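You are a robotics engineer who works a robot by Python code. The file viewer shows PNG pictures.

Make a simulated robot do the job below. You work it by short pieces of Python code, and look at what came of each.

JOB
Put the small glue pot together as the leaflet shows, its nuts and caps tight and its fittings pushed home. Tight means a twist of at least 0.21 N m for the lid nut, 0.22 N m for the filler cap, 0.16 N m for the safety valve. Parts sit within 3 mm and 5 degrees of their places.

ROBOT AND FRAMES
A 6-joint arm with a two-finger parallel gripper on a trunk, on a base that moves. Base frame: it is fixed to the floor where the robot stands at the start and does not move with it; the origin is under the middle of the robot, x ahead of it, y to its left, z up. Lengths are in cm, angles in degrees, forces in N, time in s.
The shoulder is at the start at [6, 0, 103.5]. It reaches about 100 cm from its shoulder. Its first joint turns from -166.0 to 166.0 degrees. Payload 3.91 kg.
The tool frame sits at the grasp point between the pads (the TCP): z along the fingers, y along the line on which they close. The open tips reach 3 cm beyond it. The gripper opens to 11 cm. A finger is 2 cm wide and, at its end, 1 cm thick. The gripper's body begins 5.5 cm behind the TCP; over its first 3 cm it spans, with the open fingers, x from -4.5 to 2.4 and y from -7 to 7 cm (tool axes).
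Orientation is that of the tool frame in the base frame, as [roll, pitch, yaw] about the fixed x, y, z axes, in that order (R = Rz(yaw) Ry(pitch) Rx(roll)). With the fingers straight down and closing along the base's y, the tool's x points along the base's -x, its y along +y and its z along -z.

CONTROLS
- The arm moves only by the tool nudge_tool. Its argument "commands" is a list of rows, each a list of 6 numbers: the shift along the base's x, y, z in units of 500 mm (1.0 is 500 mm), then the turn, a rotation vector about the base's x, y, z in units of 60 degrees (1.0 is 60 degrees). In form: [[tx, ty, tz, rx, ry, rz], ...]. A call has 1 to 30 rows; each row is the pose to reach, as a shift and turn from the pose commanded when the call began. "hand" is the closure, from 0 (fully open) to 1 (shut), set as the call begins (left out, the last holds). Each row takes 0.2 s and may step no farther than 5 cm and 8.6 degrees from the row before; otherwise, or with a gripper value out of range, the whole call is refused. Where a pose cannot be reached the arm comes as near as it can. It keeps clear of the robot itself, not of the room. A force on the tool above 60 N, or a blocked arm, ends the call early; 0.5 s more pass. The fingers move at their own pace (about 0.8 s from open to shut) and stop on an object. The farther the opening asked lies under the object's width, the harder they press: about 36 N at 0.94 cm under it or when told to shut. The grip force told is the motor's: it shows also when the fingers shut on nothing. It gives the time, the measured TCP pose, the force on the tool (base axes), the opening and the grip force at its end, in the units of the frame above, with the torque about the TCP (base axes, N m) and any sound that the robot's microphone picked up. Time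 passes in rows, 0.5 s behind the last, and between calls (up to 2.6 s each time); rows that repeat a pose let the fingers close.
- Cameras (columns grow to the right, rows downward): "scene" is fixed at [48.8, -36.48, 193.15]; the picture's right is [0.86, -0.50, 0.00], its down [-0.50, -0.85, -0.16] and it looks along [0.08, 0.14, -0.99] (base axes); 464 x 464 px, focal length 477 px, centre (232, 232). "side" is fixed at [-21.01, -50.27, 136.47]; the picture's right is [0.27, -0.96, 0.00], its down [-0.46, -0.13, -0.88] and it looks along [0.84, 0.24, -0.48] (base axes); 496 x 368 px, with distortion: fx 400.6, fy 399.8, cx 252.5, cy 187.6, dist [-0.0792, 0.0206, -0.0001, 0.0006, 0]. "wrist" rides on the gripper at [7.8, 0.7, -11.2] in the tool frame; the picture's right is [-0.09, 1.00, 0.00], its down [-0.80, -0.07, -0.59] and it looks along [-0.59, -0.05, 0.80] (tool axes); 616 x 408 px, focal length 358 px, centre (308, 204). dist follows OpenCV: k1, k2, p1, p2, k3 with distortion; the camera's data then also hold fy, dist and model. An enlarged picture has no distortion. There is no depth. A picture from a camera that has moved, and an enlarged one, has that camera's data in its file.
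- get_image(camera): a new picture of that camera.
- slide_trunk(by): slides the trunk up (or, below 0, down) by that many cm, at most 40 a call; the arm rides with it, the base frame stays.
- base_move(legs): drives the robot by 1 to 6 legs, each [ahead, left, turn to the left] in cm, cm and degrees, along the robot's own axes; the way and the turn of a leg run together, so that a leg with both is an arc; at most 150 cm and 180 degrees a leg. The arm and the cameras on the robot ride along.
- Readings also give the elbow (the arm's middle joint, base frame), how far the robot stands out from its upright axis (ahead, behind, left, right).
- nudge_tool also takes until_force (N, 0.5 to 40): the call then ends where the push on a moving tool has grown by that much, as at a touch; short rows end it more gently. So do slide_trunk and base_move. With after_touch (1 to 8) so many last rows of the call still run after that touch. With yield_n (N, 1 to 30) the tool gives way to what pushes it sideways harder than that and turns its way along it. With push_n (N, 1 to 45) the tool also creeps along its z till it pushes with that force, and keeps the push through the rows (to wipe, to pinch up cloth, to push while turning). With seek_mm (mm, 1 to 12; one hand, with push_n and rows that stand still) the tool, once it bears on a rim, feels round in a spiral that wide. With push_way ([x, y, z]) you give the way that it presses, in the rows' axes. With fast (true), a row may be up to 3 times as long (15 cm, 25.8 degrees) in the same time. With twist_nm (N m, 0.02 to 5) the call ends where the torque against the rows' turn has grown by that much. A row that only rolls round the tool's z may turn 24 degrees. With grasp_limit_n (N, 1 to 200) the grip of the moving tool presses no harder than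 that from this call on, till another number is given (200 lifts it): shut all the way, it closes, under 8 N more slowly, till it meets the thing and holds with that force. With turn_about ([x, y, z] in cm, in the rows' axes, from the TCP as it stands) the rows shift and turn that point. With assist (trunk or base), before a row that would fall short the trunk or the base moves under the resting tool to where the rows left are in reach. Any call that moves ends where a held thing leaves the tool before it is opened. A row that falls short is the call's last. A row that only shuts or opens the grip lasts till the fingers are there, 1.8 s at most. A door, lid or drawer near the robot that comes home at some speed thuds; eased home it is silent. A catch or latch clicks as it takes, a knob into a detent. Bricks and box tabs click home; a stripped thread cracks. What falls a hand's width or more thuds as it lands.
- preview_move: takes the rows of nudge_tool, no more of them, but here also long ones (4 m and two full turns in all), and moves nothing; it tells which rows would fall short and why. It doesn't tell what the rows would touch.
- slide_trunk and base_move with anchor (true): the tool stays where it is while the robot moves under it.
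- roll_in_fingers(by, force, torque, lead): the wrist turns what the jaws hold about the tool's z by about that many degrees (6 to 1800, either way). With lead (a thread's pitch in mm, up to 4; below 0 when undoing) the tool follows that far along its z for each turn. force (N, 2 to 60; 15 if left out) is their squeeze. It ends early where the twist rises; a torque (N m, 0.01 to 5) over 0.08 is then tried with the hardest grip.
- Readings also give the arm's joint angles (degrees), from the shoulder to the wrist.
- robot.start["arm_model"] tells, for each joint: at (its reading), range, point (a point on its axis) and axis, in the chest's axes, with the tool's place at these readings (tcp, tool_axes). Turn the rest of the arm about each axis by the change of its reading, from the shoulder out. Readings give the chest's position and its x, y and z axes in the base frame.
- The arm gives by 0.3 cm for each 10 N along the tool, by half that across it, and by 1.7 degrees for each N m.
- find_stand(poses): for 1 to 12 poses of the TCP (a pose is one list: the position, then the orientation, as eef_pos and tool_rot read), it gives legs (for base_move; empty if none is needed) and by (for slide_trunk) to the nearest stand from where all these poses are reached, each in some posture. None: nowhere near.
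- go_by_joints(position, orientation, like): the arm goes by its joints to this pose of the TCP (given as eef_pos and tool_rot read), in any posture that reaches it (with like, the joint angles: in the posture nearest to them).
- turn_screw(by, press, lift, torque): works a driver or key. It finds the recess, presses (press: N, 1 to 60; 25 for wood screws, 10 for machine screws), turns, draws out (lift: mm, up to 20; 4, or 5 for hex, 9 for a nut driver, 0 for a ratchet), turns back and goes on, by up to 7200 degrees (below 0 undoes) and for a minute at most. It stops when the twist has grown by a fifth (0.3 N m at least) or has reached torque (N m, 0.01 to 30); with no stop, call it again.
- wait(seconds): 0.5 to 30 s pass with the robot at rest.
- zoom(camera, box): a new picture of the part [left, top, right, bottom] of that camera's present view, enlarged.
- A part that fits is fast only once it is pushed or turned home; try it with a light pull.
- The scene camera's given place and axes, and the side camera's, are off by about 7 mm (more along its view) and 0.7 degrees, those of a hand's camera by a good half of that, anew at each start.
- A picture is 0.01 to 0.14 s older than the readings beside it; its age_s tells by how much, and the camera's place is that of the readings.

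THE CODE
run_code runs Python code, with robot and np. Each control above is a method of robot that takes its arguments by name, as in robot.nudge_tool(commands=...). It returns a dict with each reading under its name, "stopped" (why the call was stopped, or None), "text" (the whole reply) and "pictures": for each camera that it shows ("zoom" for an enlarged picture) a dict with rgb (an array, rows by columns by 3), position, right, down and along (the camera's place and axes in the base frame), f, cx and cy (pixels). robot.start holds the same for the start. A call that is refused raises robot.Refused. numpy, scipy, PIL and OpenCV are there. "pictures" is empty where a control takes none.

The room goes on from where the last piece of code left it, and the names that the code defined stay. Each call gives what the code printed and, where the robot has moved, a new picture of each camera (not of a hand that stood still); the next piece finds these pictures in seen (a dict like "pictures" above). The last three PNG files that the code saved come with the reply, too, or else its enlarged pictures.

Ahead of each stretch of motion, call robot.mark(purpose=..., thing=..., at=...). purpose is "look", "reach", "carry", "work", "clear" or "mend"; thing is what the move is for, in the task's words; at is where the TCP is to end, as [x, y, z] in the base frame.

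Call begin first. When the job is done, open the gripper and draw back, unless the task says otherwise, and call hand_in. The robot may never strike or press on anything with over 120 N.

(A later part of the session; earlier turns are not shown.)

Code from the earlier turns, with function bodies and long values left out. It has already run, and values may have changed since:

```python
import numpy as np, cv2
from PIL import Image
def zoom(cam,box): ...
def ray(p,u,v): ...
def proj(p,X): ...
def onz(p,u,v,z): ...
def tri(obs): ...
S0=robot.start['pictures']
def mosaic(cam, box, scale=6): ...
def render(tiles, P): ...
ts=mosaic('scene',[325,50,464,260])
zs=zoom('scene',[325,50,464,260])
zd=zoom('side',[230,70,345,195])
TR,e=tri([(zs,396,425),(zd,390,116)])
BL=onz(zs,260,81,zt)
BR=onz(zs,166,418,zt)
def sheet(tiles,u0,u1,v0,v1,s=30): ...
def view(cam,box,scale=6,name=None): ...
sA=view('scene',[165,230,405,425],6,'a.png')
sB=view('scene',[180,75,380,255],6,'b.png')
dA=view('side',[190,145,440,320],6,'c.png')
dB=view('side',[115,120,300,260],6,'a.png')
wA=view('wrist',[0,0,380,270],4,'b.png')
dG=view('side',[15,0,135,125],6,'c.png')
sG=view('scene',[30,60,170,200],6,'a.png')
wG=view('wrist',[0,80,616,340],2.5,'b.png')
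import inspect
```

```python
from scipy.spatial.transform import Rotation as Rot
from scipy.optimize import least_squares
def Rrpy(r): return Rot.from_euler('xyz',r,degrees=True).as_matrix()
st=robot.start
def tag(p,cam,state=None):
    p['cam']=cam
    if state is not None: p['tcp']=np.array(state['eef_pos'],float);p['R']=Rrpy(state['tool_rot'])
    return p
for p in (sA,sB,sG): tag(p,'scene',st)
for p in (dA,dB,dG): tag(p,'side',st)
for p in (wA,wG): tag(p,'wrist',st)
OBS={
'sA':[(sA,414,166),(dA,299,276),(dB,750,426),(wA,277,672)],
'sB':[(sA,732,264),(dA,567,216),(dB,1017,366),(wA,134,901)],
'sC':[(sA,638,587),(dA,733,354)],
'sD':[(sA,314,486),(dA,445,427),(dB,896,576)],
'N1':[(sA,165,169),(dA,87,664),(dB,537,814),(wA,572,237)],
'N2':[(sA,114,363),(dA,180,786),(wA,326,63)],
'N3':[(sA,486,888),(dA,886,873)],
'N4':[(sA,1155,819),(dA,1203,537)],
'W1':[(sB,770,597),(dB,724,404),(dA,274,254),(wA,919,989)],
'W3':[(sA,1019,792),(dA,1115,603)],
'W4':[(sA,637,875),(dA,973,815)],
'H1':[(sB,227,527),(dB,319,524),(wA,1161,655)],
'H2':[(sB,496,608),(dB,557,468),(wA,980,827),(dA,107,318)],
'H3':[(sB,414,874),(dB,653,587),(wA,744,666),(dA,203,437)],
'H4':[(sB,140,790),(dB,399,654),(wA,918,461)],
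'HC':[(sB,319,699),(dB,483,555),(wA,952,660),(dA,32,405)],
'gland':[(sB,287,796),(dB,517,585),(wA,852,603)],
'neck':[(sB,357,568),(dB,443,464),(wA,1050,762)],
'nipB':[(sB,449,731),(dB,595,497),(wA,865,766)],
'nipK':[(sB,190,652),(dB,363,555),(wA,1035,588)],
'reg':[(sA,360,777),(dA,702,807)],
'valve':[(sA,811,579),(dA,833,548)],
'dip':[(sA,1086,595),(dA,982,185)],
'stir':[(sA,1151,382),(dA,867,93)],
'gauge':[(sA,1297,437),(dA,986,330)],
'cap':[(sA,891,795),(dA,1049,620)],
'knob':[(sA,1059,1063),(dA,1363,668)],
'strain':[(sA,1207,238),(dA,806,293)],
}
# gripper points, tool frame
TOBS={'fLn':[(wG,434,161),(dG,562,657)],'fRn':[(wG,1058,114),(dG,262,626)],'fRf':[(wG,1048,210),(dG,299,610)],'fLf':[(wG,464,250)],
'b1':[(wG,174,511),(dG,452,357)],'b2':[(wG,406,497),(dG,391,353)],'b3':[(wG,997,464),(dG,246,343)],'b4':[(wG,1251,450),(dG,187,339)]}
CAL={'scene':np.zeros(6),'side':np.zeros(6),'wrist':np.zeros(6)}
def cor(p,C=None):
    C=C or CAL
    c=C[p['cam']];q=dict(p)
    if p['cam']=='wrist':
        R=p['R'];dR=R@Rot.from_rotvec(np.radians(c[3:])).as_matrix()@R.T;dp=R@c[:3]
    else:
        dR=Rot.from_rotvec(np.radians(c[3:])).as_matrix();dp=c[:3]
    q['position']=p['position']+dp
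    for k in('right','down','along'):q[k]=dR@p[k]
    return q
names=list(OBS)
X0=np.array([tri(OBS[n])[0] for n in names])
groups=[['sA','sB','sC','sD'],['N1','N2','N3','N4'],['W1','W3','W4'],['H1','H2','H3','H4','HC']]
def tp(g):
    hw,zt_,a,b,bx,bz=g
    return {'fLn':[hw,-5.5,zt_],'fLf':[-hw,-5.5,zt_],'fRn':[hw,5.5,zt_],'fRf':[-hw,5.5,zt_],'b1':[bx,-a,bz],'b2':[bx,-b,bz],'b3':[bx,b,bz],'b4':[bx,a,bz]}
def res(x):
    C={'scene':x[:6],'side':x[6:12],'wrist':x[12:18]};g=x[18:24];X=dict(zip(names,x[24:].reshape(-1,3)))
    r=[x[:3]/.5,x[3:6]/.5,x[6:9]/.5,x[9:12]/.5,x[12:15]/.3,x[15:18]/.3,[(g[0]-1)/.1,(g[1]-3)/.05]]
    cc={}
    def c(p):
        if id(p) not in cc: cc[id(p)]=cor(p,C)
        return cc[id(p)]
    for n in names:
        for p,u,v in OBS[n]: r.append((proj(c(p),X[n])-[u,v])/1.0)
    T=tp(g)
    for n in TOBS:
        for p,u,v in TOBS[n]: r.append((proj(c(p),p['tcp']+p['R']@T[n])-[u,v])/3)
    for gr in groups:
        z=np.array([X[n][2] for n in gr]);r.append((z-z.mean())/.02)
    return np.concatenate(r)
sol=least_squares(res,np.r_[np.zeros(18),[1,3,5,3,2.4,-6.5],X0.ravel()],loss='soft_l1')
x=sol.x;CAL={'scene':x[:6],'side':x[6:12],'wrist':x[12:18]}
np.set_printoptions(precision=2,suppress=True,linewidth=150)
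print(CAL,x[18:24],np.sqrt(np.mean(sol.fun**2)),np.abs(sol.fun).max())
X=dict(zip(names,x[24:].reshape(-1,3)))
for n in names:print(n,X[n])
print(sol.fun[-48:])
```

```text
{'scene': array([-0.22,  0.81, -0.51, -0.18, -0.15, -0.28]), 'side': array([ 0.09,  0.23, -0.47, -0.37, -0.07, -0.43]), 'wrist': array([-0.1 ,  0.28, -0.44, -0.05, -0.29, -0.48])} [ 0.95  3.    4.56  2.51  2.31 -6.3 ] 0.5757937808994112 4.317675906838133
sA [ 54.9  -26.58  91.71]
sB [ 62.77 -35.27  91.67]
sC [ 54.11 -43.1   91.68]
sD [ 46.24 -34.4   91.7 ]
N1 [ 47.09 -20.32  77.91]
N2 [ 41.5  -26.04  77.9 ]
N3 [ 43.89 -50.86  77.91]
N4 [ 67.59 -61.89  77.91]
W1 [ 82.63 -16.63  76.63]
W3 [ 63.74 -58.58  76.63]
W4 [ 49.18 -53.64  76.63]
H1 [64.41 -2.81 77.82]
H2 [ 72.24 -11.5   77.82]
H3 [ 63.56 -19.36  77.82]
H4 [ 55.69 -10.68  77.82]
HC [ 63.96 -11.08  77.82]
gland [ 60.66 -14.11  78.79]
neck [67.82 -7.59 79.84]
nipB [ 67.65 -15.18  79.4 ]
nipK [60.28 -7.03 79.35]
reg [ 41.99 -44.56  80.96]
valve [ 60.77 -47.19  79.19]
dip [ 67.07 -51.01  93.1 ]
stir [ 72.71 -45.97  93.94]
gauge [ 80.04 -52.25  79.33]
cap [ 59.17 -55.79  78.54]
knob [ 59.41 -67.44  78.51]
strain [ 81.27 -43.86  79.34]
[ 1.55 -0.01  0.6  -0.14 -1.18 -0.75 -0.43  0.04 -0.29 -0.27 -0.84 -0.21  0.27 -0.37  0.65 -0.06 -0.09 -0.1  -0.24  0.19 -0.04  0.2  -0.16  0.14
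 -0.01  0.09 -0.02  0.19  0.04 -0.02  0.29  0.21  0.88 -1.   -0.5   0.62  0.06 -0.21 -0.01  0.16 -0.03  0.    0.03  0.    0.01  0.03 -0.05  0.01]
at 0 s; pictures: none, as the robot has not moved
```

```python
from scipy.ndimage import map_coordinates, gaussian_filter
def circ(c,r,ang,n=None):
    P=np.c_[r*np.cos(ang),r*np.sin(ang),0*ang]
    if n is not None:
        n=np.array(n,float)/np.linalg.norm(n);P=P@Rot.align_vectors([n],[[0,0,1]])[0].as_matrix().T
    return np.asarray(c)+P
def edgepts(p,c,r,ang,w,n=None,thr=3):
    q=cor(p)
    if 'sm' not in p: p['sm']=gaussian_filter(p['rgb'].astype(np.float32),(1,1,0))
    uv=proj(q,circ(c,r,ang,n));t=proj(q,circ(c,r,ang+1e-3,n))-uv;t/=np.linalg.norm(t,axis=1)[:,None];nn=np.c_[t[:,1],-t[:,0]]
    s=np.arange(-w,w+.01,.25);P=uv[:,None]+s[None,:,None]*nn[:,None]
    I=np.stack([map_coordinates(p['sm'][...,k],[P[...,1]-.5,P[...,0]-.5],order=1,mode='nearest') for k in range(3)],-1)
    G=np.linalg.norm(I[:,4:]-I[:,:-4],axis=-1);G=gaussian_filter(G,(0,1.5));j=G.argmax(1);h,ww=p['rgb'].shape[:2]
    ok=(G.max(1)>thr)&(j>0)&(j<G.shape[1]-1)&(uv[:,0]>w+3)&(uv[:,0]<ww-w-3)&(uv[:,1]>w+3)&(uv[:,1]<h-w-3)
    return (uv+s[j+2][:,None]*nn)[ok],nn[ok],ang[ok]
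def fitc(views,c,r,free='xyzr',ws=(8,4,2.5),n=None,verbose=True,name=''):
    # views: p or (p,a0,a1) degrees
    v=np.r_[c,r].astype(float);idx=['xyzr'.index(k) for k in free]
    V=[(a,0,360) if isinstance(a,dict) else a for a in views]
    for w in ws:
        E=[(cor(p),)+edgepts(p,v[:3],v[3],np.radians(np.linspace(a0,a1,max(12,int((a1-a0)/3)))),w,n) for p,a0,a1 in V]
        def f(x):
            u=v.copy();u[idx]=x
            return np.concatenate([((proj(q,circ(u[:3],u[3],a,n))-e)*nn).sum(1) for q,e,nn,a in E])
        s=least_squares(f,v[idx],loss='cauchy',f_scale=max(.6,w/4));v[idx]=s.x
    if verbose: print(name,np.round(v,3).tolist(),'med %.2f inl %.2f n %d'%(np.median(np.abs(s.fun)),np.mean(np.abs(s.fun)<1),len(s.fun)))
    return v
def over(p,circles=(),pts=(),name=None,crop=None,sc=1):
    q=cor(p);im=p['rgb'].copy()
    if sc!=1: im=cv2.resize(im,None,fx=sc,fy=sc,interpolation=cv2.INTER_CUBIC)
    for v in circles:
        uv=proj(q,circ(v[:3],v[3],np.linspace(0,2*np.pi,72,endpoint=False)))*sc
        for a in uv: 
            if np.abs(a).max()<1e4: cv2.circle(im,(int((a[0]-.5)*16),int((a[1]-.5)*16)),12,(255,0,255),-1,cv2.LINE_AA,4)
    for P in pts:
        a=proj(q,P)*sc;cv2.drawMarker(im,(int(a[0]),int(a[1])),(0,255,0),cv2.MARKER_CROSS,12,1)
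    if crop: im=im[int(crop[1]*sc):int(crop[3]*sc),int(crop[0]*sc):int(crop[2]*sc)]
    if name: Image.fromarray(im).save(name)
    return im
def T(*obs): return tri([(cor(p),u,v) for p,u,v in obs])
def Z(p,u,v,z): return onz(cor(p),u,v,z)
def zat(p,u,v,xy):
    o,d=ray(cor(p),u,v);t=((np.array(xy[:2])-o[:2])@d[:2])/(d[:2]@d[:2]);return (o+t*d)[2]
PC=np.mean([X[k] for k in('sA','sB','sC','sD')],0);print(PC)
print('flange z',zat(dA,444,494,X['sD']),zat(dA,729,414,X['sC']))
fo=fitc([sA,dA],[PC[0],PC[1],88.8],9.7,ws=(12,6,3),name='flange')
fi=fitc([sA,dA],[PC[0],PC[1],88.8],6.5,ws=(12,6,3),name='bore')
lc=T((sB,934,224),(dB,644,103));print(lc)
lo=fitc([sB,dB],lc[0],6.05,ws=(4,3,2),name='liner out')
li=fitc([sB,dB],lo[:3],5.75,free='r',ws=(3,2),name='liner in')
print('boss',zat(sB,883,318,lo), Z(sB,883,318,79))
gc=T((sB,511,279),(dB,392,384));print(gc)
go=fitc([sB,(dB,-80,100),(wA,-60,60+180)],gc[0],7.7,name='gasket out')
gi=fitc([(sB,-130,-30),(dB,120,280)],go[:3],6.2,free='r',name='gasket in')
ld=fitc([sB,dB,wA],X['HC'],9.7,name='lid')
over(sB,[lo,li,go,gi,ld],name='a.png');over(dB,[lo,li,go,gi,ld,fo,fi,np.r_[lo[:2],76.0,lo[3]]],name='b.png')
```

```text
[ 54.51 -34.84  91.69]
flange z 88.96653910846712 88.95017802202628
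flange [54.521, -34.838, 88.982, 9.48] med 0.18 inl 0.99 n 230
bore [54.519, -34.839, 88.984, 6.378] med 0.21 inl 0.96 n 236
(array([92.4 , -9.26, 88.67]), [np.float64(0.00594480964190665), np.float64(0.005944809641909217)])
liner out [92.406, -9.249, 88.71, 5.985] med 0.19 inl 1.00 n 237
liner in [92.406, -9.249, 88.71, 5.678] med 0.01 inl 1.00 n 218
boss 79.03922735845381 [92.41 -9.22 79.  ]
(array([80.68,  1.04, 76.2 ]), [np.float64(0.03115288391862516), np.float64(0.031152883918608723)])
gasket out [80.617, 0.975, 76.488, 7.566] med 0.18 inl 0.98 n 230
gasket in [80.617, 0.975, 76.488, 6.147] med 0.24 inl 1.00 n 86
lid [63.999, -11.084, 77.786, 9.479] med 0.25 inl 0.95 n 343
at 0 s; pictures: a.png, b.png
```

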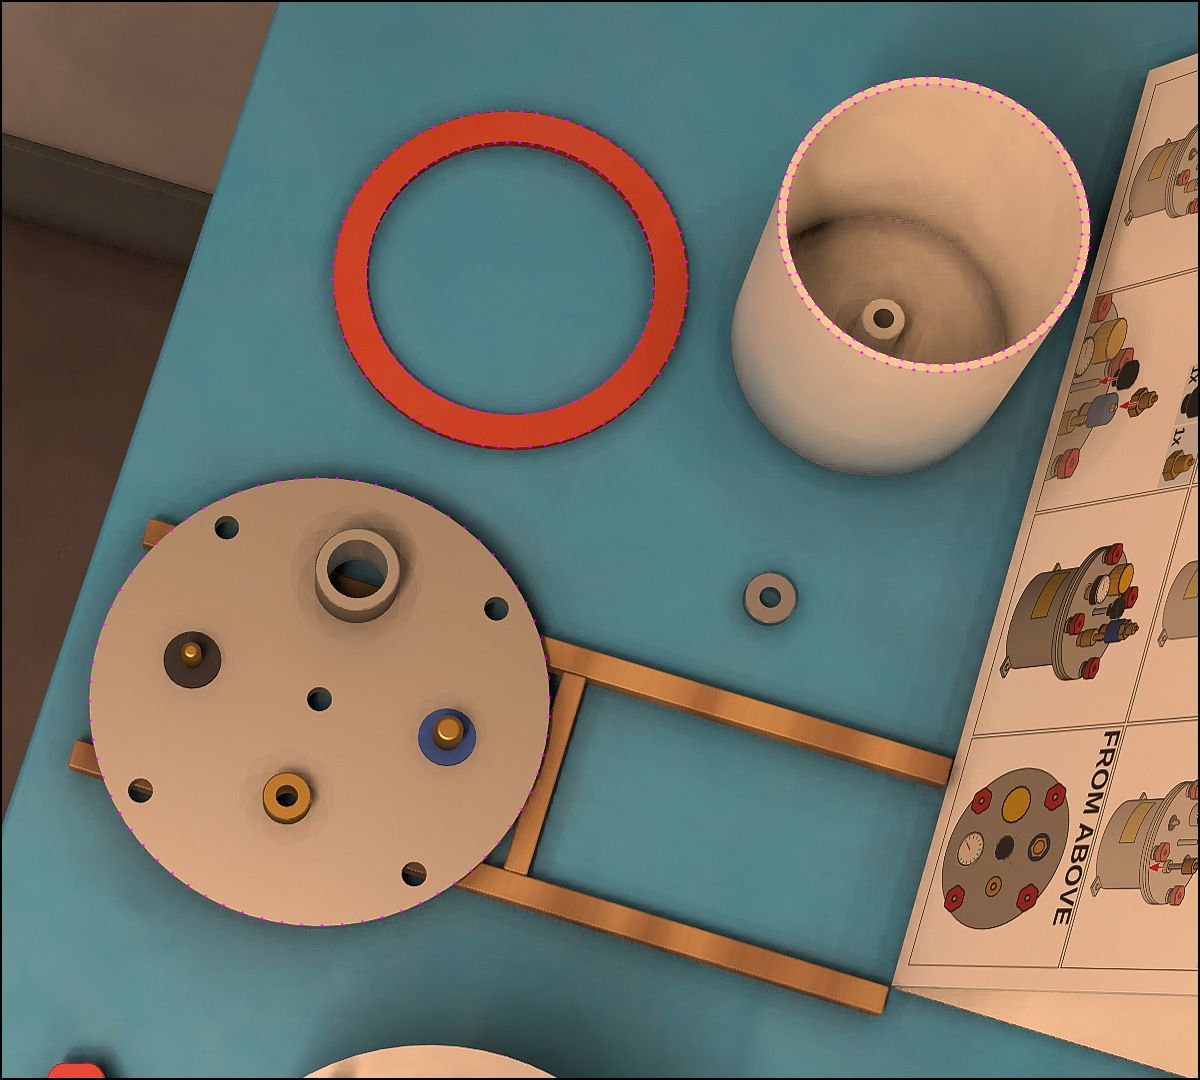

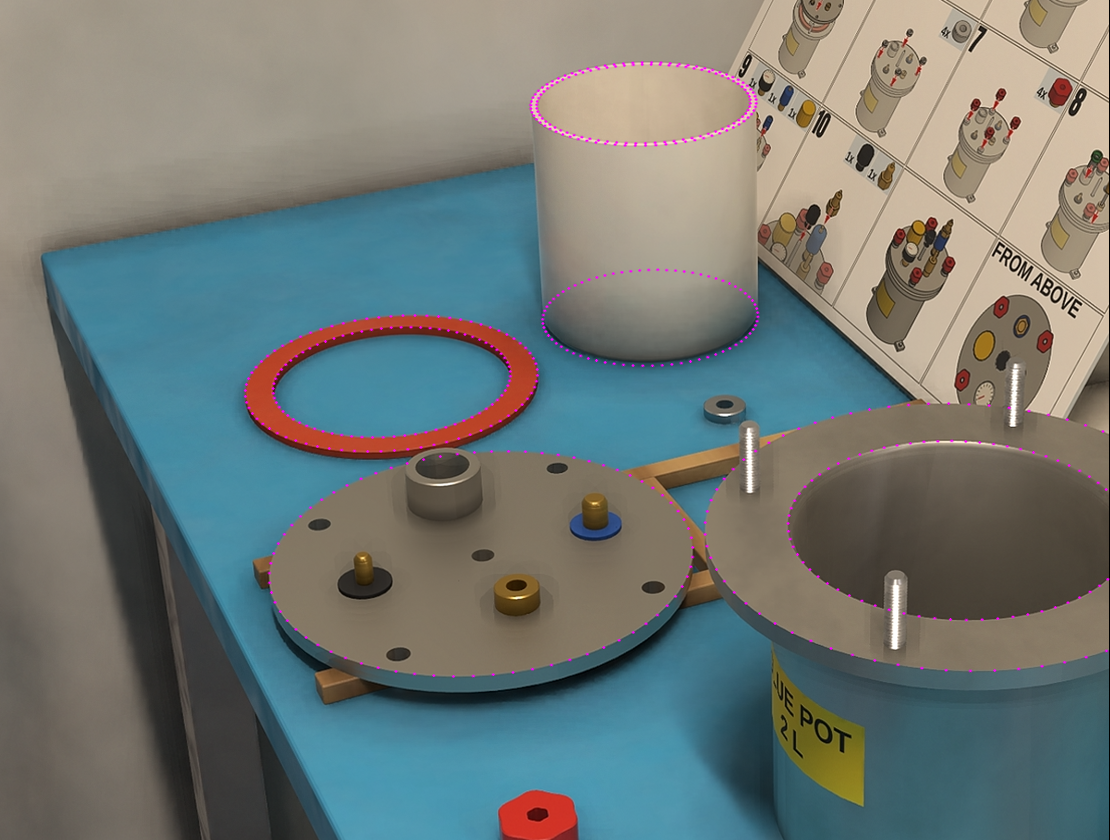

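```python
PC=np.array([54.52,-34.84]);ZT=76.0
fl=fitc([sA],[PC[0],PC[1],76.4],6.25,free='z',ws=(6,3),name='pot floor');fl=fitc([(sA,-60,100)],[PC[0],PC[1],76.4],6.25,free='zr',ws=(6,3),name='pot floor')
print('edge',Z(sB,278,0,76),Z(sB,0,822,76),Z(sA,57,0,76),Z(sA,0,165,76),'back',Z(sA,1438,320,76),Z(sA,1225,1165,76))
X['W2']=Z(sA,953,255,76.63)
CF={}
for n,vs in (('W1',[sB]),('W2',[sA]),('W3',[sA]),('W4',[sA])):
    CF[n]=fitc(vs,X[n],1.1,free='xyr',ws=(4,2),name=n);fitc(vs,CF[n][:3],.47,free='r',ws=(3,2),name=n+' hole')
for n in('H1','H2','H3','H4','HC'): CF[n]=fitc([sB,wA],X[n],.5,free='xyr',ws=(3,2),name=n)
for n in('sA','sB','sC','sD'): CF[n]=fitc([sA],X[n],.36,free='xyr',ws=(3,2),name=n)
CF['neck']=fitc([sB,wA],X['neck'],1.75,ws=(3,2),name='neck');fitc([sB,wA],CF['neck'][:3],1.25,free='r',ws=(3,2),name='neck in')
CF['gland']=fitc([sB,wA],X['gland'],1.0,ws=(3,2),name='gland');fitc([sB,wA],CF['gland'][:3],.45,free='r',ws=(3,2),name='gland in')
CF['strain']=fitc([sA,dA],X['strain'],1.65,ws=(3,2),name='strain');fitc([sA,dA],CF['strain'][:3],1.1,free='r',ws=(3,2),name='strain in')
CF['cap']=fitc([sA,dA],X['cap'],2.35,ws=(3,2),name='cap')
CF['gauge']=fitc([sA,dA],X['gauge'],2.05,ws=(3,2),name='gauge')
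CF['knob']=fitc([sA,dA],X['knob'],1.6,ws=(3,2),name='knob')
fitc([sB],[92.406,-9.249,79.02],.9,free='r',ws=(3,2),name='boss');fitc([sB],[92.406,-9.249,79.02],.45,free='r',ws=(3,2),name='boss hole')
def elev(p,xy,z0,z1,hw=4,s=50):
    # vertical plane through xy facing the camera, with cm grid
    q=cor(p);d=np.r_[np.array(xy[:2])-q['position'][:2],0];d/=np.linalg.norm(d);r=np.cross(d,[0,0,1])
    U,V=np.meshgrid(np.arange(-hw,hw,1/s),np.arange(z1,z0,-1/s))
    im=render([q],np.r_[xy[:2],0]+U[...,None]*r+V[...,None]*np.array([0,0,1]))
    for z in range(int(np.ceil(z0)),int(z1)+1):
        y=int((z1-z)*s);cv2.line(im,(0,y),(14,y),(255,255,255),1);cv2.putText(im,str(z),(16,y+4),0,.4,(255,255,255),1)
        cv2.line(im,(int(hw*s)-4,y),(int(hw*s)+4,y),(255,0,255),1)
    for u in range(-int(hw),int(hw)+1): cv2.line(im,(int((u+hw)*s),0),(int((u+hw)*s),12),(255,255,255),1)
    return im
Image.fromarray(np.vstack([np.hstack([elev(dA,X[n],73.5,82.5,3.5) for n in g]) for g in(['N2','reg','valve','cap'],['gauge','strain','knob','W4'])])).save('a.png')
Image.fromarray(np.hstack([elev(dA,X[n],74,95,4) for n in ('stir','dip')])).save('b.png')
print(T((sA,997,592),(dA,947,482)),T((sA,1050,395),(dA,833,392)))
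print('blade',T((sA,993,372),(dA,788,317)),T((sA,1152,413),(dA,894,289)))
Image.fromarray(sheet(ts,0.24,1.0,0.1,1.0,46)).save('c.png')
```

```text
pot floor [54.52, -34.84, 76.513, 6.25] med 0.47 inl 0.79 n 103
pot floor [54.52, -34.84, 77.378, 6.169] med 0.23 inl 0.98 n 53
edge [78.63 17.19 76.  ] [50.13 -8.48 76.  ] [ 46.71 -11.74  76.  ] [ 41.34 -16.51  76.  ] back [ 88.51 -51.7   76.  ] [ 63.16 -74.59  76.  ]
W1 [82.626, -16.689, 76.632, 1.065] med 0.25 inl 0.99 n 120
W1 hole [82.626, -16.689, 76.632, 0.449] med 0.51 inl 0.97 n 120
W2 [72.801, -39.444, 76.63, 1.043] med 0.20 inl 1.00 n 120
W2 hole [72.801, -39.444, 76.63, 0.453] med 0.00 inl 1.00 n 120
W3 [63.756, -58.607, 76.633, 1.041] med 0.11 inl 0.96 n 113
W3 hole [63.756, -58.607, 76.633, 0.451] med 0.00 inl 1.00 n 120
W4 [49.195, -53.661, 76.634, 1.04] med 0.03 inl 1.00 n 120
W4 hole [49.195, -53.661, 76.634, 0.45] med 0.01 inl 1.00 n 120
H1 [64.413, -2.815, 77.822, 0.504] med 0.25 inl 1.00 n 240
H2 [72.274, -11.503, 77.822, 0.504] med 0.26 inl 1.00 n 240
H3 [63.589, -19.356, 77.823, 0.504] med 0.26 inl 1.00 n 240
H4 [55.726, -10.67, 77.821, 0.505] med 0.26 inl 1.00 n 240
HC [64.0, -11.089, 77.823, 0.505] med 0.26 inl 1.00 n 240
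sA [54.886, -26.525, 91.706, 0.344] med 0.24 inl 0.95 n 88
sB [62.779, -35.304, 91.669, 0.35] med 0.25 inl 0.94 n 100
sC [54.112, -43.121, 91.679, 0.295] med 0.07 inl 1.00 n 120
sD [46.24, -34.423, 91.701, 0.297] med 0.09 inl 1.00 n 120
neck [67.808, -7.603, 79.795, 1.723] med 0.25 inl 0.93 n 201
neck in [67.808, -7.603, 79.795, 1.238] med 0.46 inl 0.98 n 176
gland [60.63, -14.084, 78.829, 0.976] med 0.24 inl 0.94 n 216
gland in [60.63, -14.084, 78.829, 0.444] med 0.52 inl 0.83 n 235
strain [81.26, -43.927, 79.4, 1.587] med 0.23 inl 0.99 n 200
strain in [81.26, -43.927, 79.4, 1.092] med 0.73 inl 0.87 n 236
cap [59.101, -55.756, 78.508, 2.32] med 0.36 inl 0.92 n 51
gauge [79.463, -52.197, 79.649, 1.954] med 0.30 inl 0.85 n 84
knob [59.372, -67.386, 78.471, 1.565] med 0.37 inl 0.96 n 83
boss [92.406, -9.249, 79.02, 0.882] med 0.46 inl 0.97 n 118
boss hole [92.406, -9.249, 79.02, 0.429] med 0.25 inl 1.00 n 120
(array([ 66.73, -51.3 ,  79.28]), [np.float64(0.027025037447245482), np.float64(0.027025037447251557)]) (array([ 72.6 , -45.94,  79.31]), [np.float64(0.01791676730469917), np.float64(0.017916767304698048)])
blade (array([ 70.19, -43.74,  84.17]), [np.float64(0.07149377331659156), np.float64(0.07149377331660388)]) (array([ 74.58, -48.02,  83.84]), [np.float64(0.020702397613141472), np.float64(0.020702397613144113)])
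at 0 s; pictures: a.png, b.png, c.png
```

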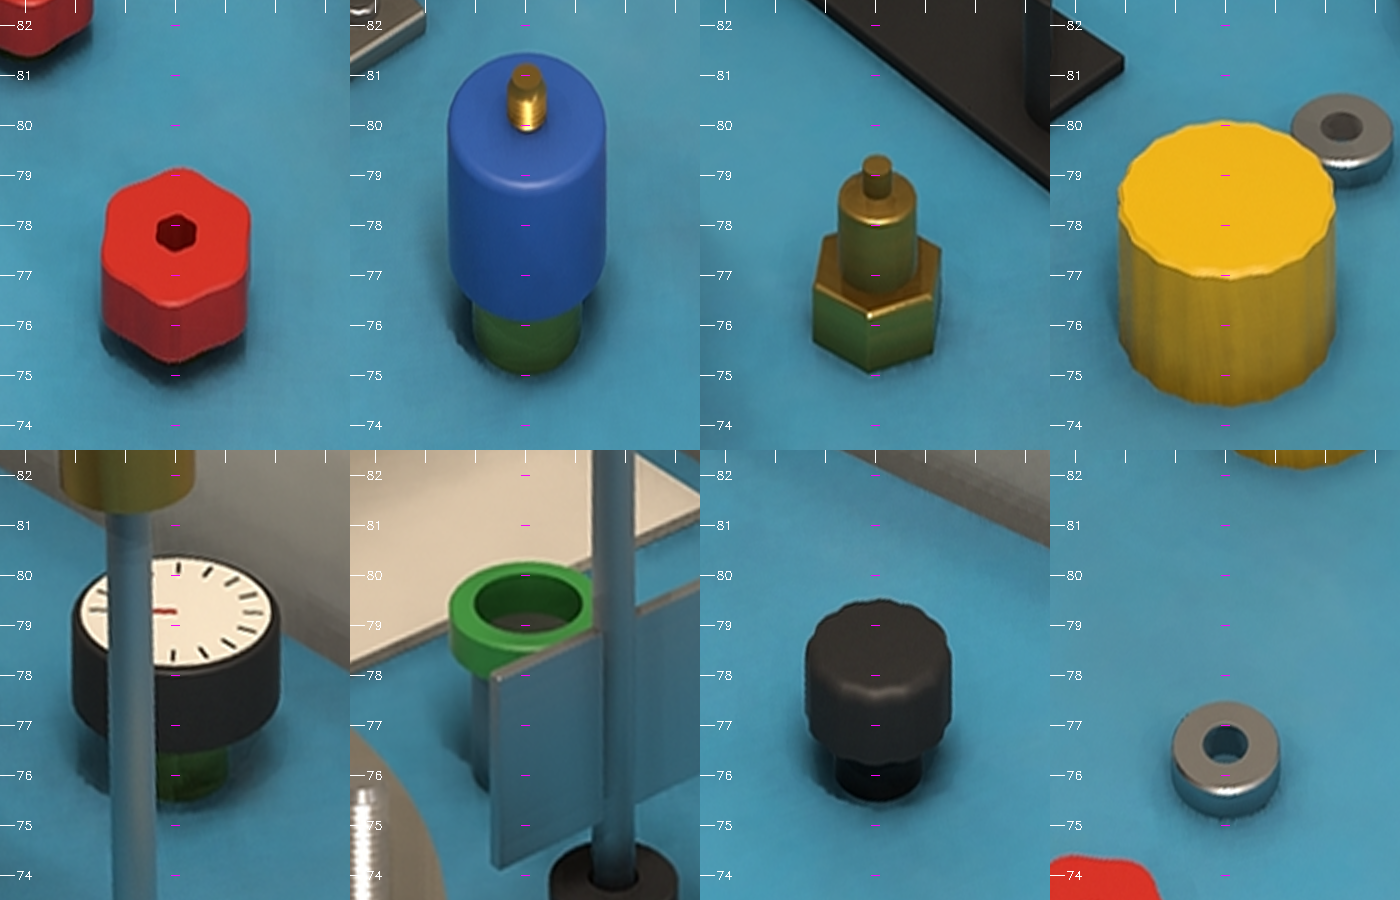

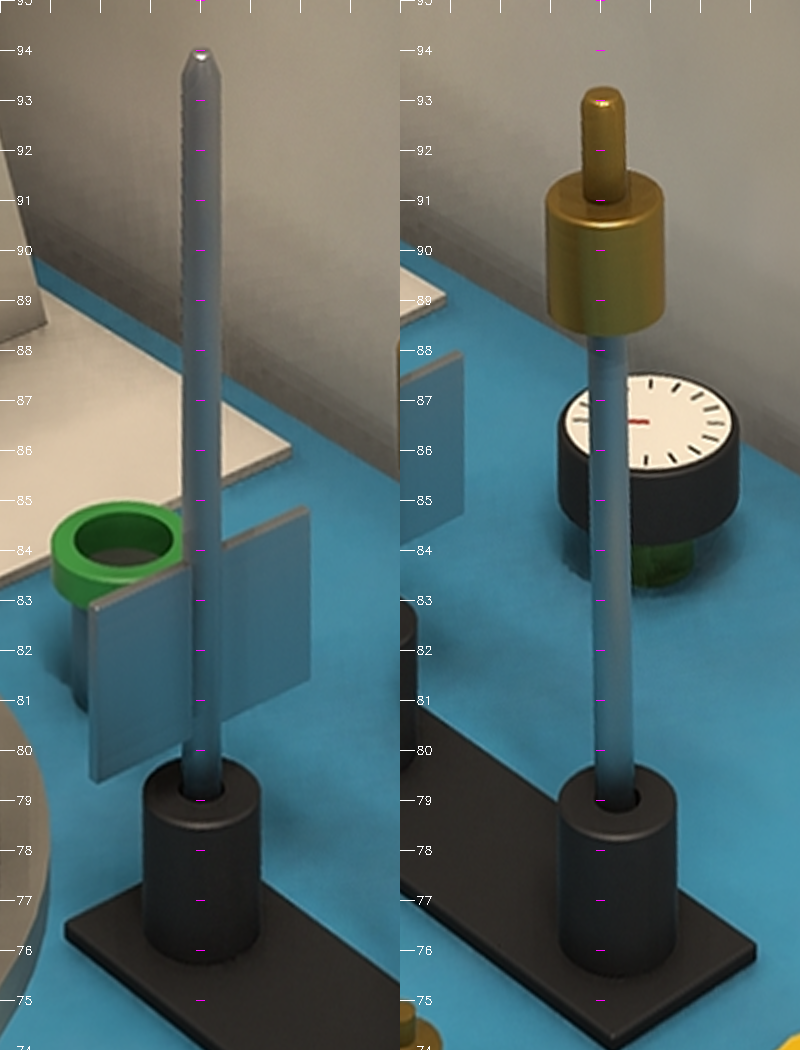

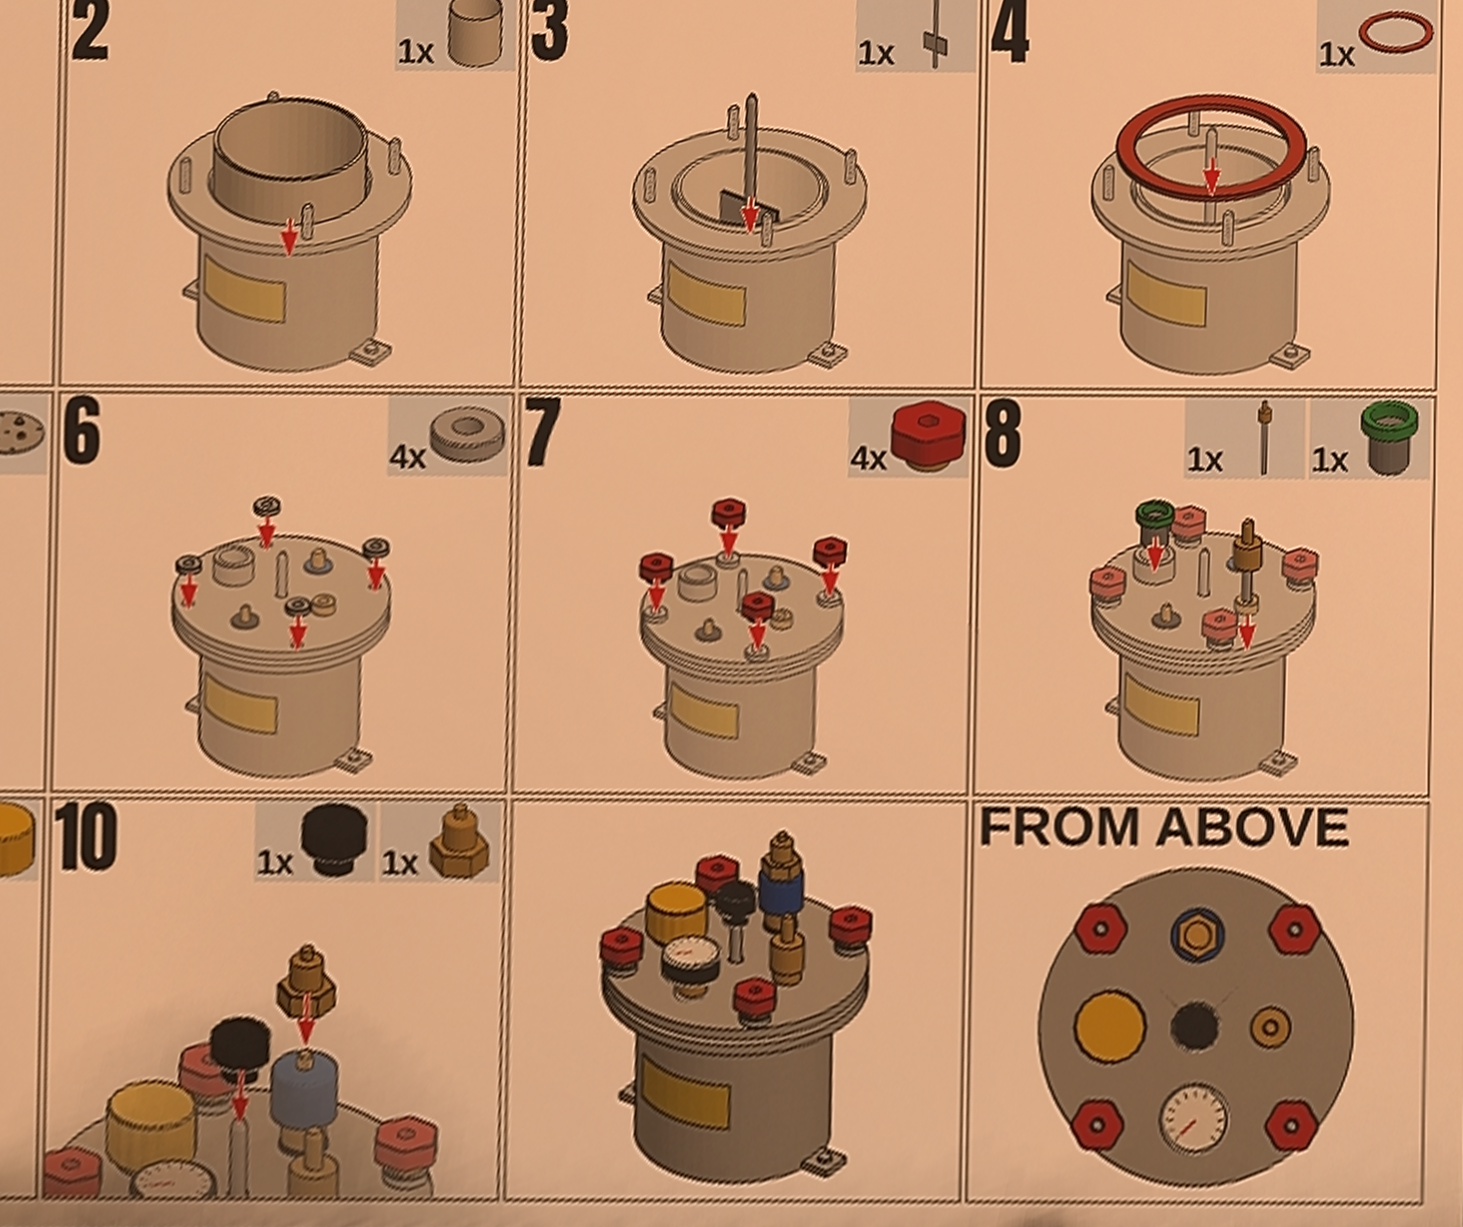

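```python
def toolplane(p,xv=1.0,s=60):
    U,V=np.meshgrid(np.arange(-8.5,8.5,1/s),np.arange(-6,4,1/s))
    P=np.stack([0*U+xv,U,V],-1)@p['R'].T+p['tcp']
    im=render([cor(p)],P)
    for y in range(-8,9):cv2.line(im,(int((y+8.5)*s),0),(int((y+8.5)*s),600),(255,255,255),1)
    for z in range(-6,4):cv2.line(im,(0,int((z+6)*s)),(1020,int((z+6)*s)),(255,255,255),1);cv2.putText(im,str(z),(500,int((z+6)*s)),0,.5,(255,255,0),1)
    return im
Image.fromarray(np.vstack([toolplane(wG),toolplane(dG)])).save('a.png')
P=[[92.4,-9.25,88],[92.4,-9.25,108],[80.6,1,79],[59.4,-67.4,80],[67.6,-61.9,80],[80,-52.2,81],[81.3,-43.9,81],[41.5,-26,80],[54.5,-34.8,112],[72.7,-46,112],[46.2,-34.4,94],[42,-44.6,81]]
r=robot.find_stand(poses=[p+[180,0,135] for p in P]);print(r['text'])
view('scene',[0,130,200,400],4,'b.png');view('side',[0,180,250,368],4,'c.png')
```

```text
legs: [[45.0, -7.5, 0.0]]
by: -20.0
at 0 s; pictures: scene, wrist, side, a.png, b.png, c.png
```

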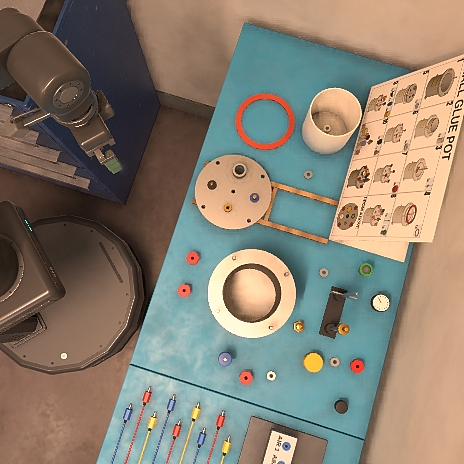

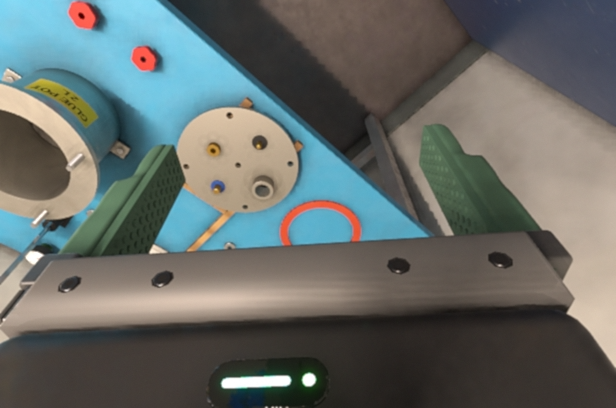

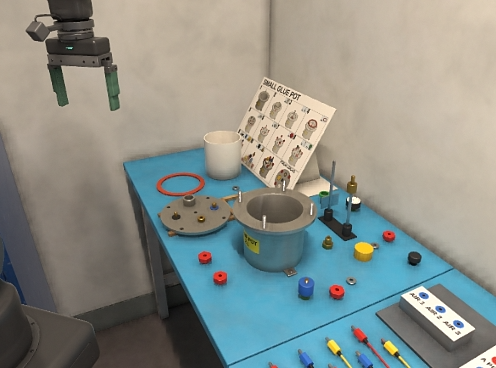

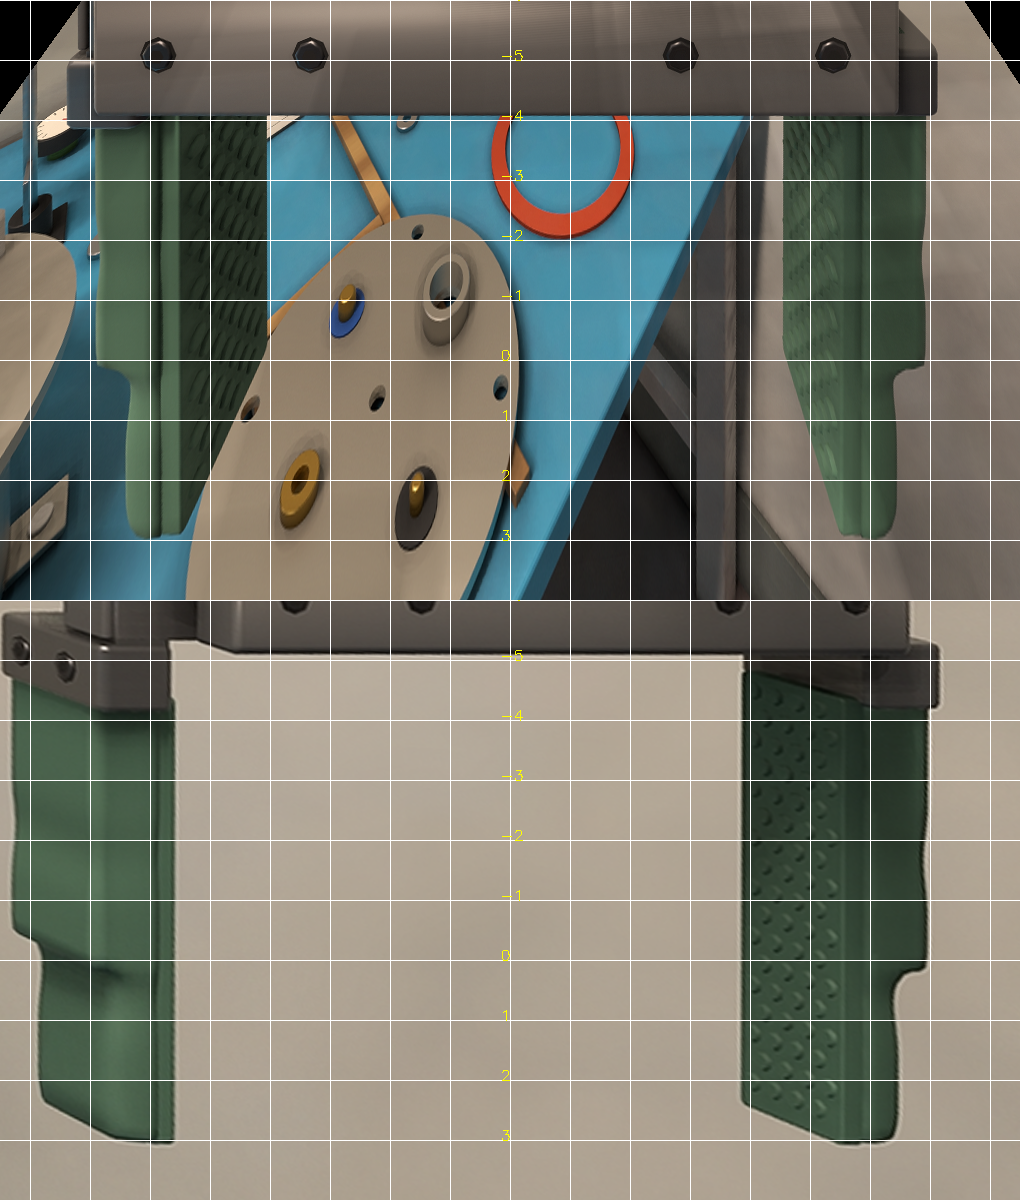

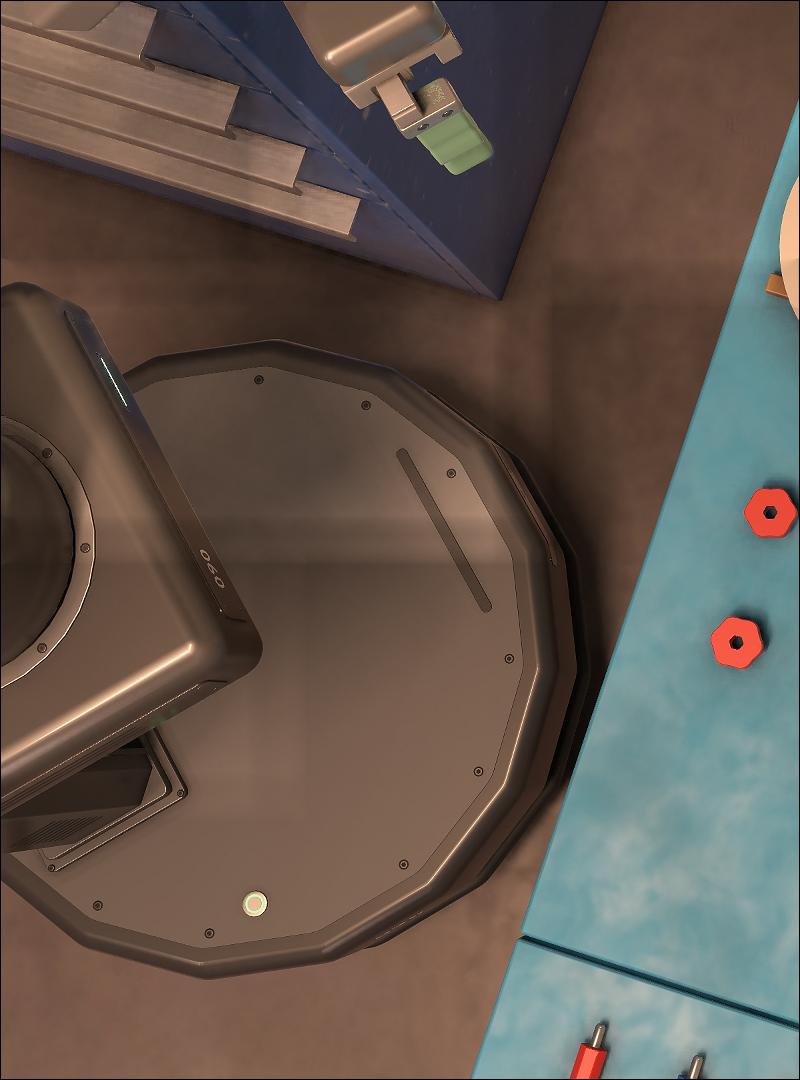

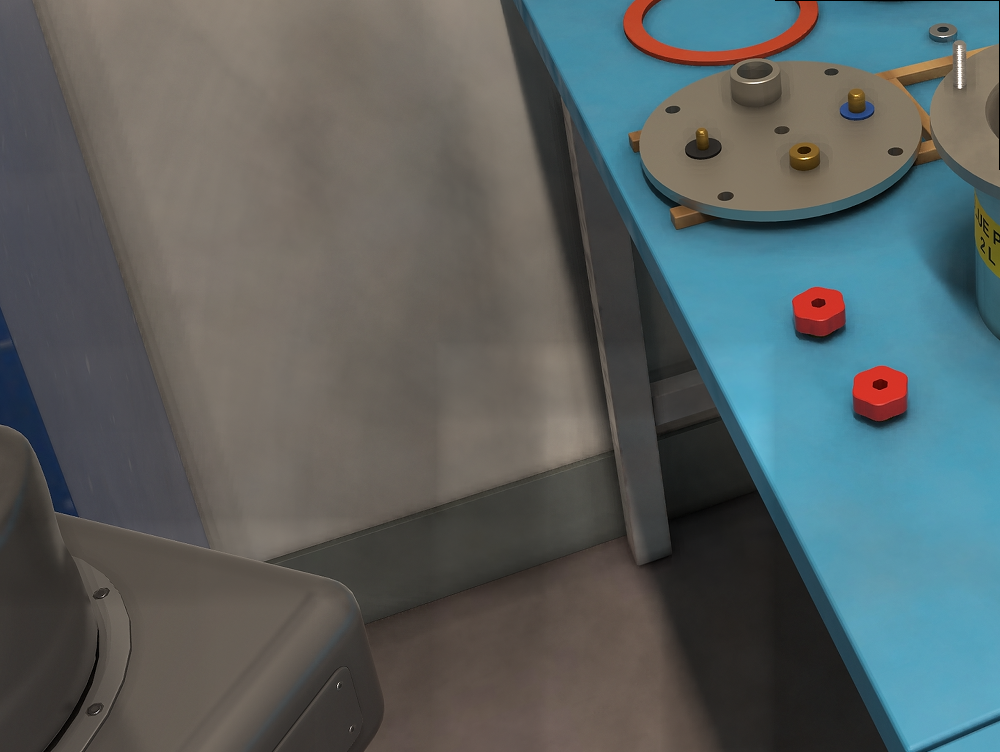

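```python
ea=np.array([np.cos(np.radians(42)),np.sin(np.radians(42)),0]);eb=np.array([np.cos(np.radians(-48)),np.sin(np.radians(-48)),0]);ez=np.array([0,0,1.])
def ab(P): P=np.asarray(P,float);return np.array([P[:2]@ea[:2],P[:2]@eb[:2],P[2] if len(P)>2 else 0])
sF=tag(dict(S0['scene']),'scene',st);dF=tag(dict(S0['side']),'side',st)
print('cab corner',ab(Z(sF,125,204.5,0)),'front bottom',ab(Z(sF,0,167.5,0)),'back',ab(Z(sF,160.5,105,0)))
for z in(60,80,100,120):print(z,ab(Z(sF,36,116,z)),ab(Z(sF,89,189,z)))
print('seam',ab(Z(sF,130.5,364,76)),'leg',ab(Z(dF,162,321,0)),ab(Z(dF,168,319,0)))
print('chest',T((sF,65,292),(dF,88,328)))
for n,P in X.items():print(n,ab(P))
print('leaflet',ab(BL),ab(BR),ab(TR))
print(T((tag(zs,'scene',st),396,425),(tag(zd,'side',st),390,116)),ab(T((zs,396,425),(zd,390,116))[0]),ab(Z(zs,260,81,76)),ab(Z(zs,166,418,76)))
view('scene',[0,0,250,260],4,'a.png');
```

```text
cab corner [40.38  4.73  0.  ] front bottom [ 39.63 -50.27   0.  ] back [85.96  4.66  0.  ]
60 [ 48.8  -12.05  60.  ] [32.8  10.33 60.  ]
80 [43.29 -1.33 80.  ] [29.7  17.67 80.  ]
100 [ 37.77   9.38 100.  ] [ 26.6   25.01 100.  ]
120 [ 32.26  20.1  120.  ] [ 23.5   32.35 120.  ]
seam [-6.76 40.28 76.  ] leg [80.33 44.3   0.  ] [80.32 47.04  0.  ]
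chest (array([ 17.58, -11.86,  82.49]), [np.float64(1.1248797966960649), np.float64(1.124879796696065)])
sA [23.02 56.49 91.71]
sB [23.04 68.21 91.67]
sC [11.38 68.24 91.68]
sD [11.35 56.51 91.7 ]
N1 [21.4  46.61 77.91]
N2 [13.42 47.12 77.9 ]
N3 [-1.42 67.16 77.91]
N4 [ 8.82 91.22 77.91]
W1 [50.28 67.65 76.63]
W3 [ 8.18 86.18 76.63]
W4 [ 0.65 72.77 76.63]
H1 [45.98 45.18 77.82]
H2 [45.99 56.88 77.82]
H3 [34.29 56.92 77.82]
H4 [34.24 45.2  77.82]
HC [40.12 51.03 77.82]
gland [35.64 51.07 78.79]
neck [45.32 51.02 79.84]
nipB [40.12 56.55 79.4 ]
nipK [40.09 45.56 79.35]
reg [ 1.39 61.21 80.96]
valve [13.59 75.73 79.19]
dip [15.71 82.79 93.1 ]
stir [23.27 82.81 93.94]
gauge [24.52 92.39 79.33]
cap [ 6.64 81.06 78.54]
knob [-0.97 89.87 78.51]
strain [31.05 86.98 79.34]
W2 [27.73 78.03 76.63]
leaflet [77.58 76.83 77.14] [35.71 77.21 77.14] [ 36.22  91.87 102.91]
(array([ 88.49, -44.28, 102.47]), [np.float64(0.08027595061066317), np.float64(0.08027595061066145)]) [ 36.13  92.12 102.47] [78.25 76.98 76.  ] [36.13 77.16 76.  ]
at 0 s; pictures: a.png
```

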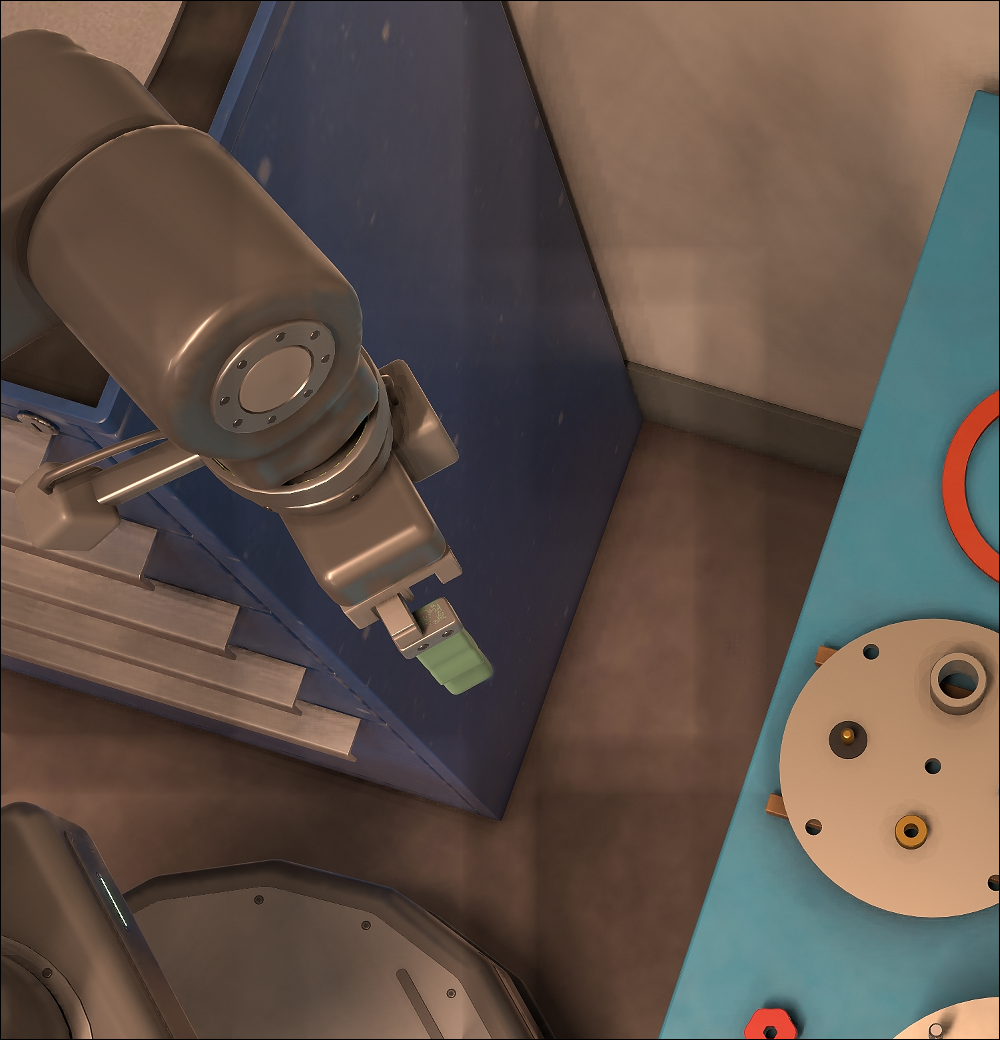

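```python
robot.mark(purpose='reach',thing='liner',at=[61.0,-3.6,115.5])
r=robot.base_move(legs=[[17.1,-4.8,0]])
print(r['text'])
LOG=[r]
```

```text
time: 1.8
eef_pos: [61.41, -3.66, 115.36]
tool_rot: [180.0, -0.1, -180.0]
ft_force: [0.2, -0.4, -0.2]
moment: [0.0, -0.05, 0.03]
gripper_width: 11.01
grasp_force: 0.0
joint angles: [-11.7, 10.0, 0.0, 89.3, 0.0, 80.7, 11.7]
elbow: [26.03, -4.29, 146.77]
trunk travel left (down, up): [-45.0, 9.0]
robot x, y, heading: [17.46, -4.99, 0.0]
stands out: [48.4, 28.0, 28.0, 28.0]
chest position: [17.54, -4.92, 103.52]
chest axes: [[1.0, 0.0, -0.0006], [0.0, 1.0, -0.0001], [0.0006, 0.0001, 1.0]]
at 2 s; pictures: scene, wrist, side
```

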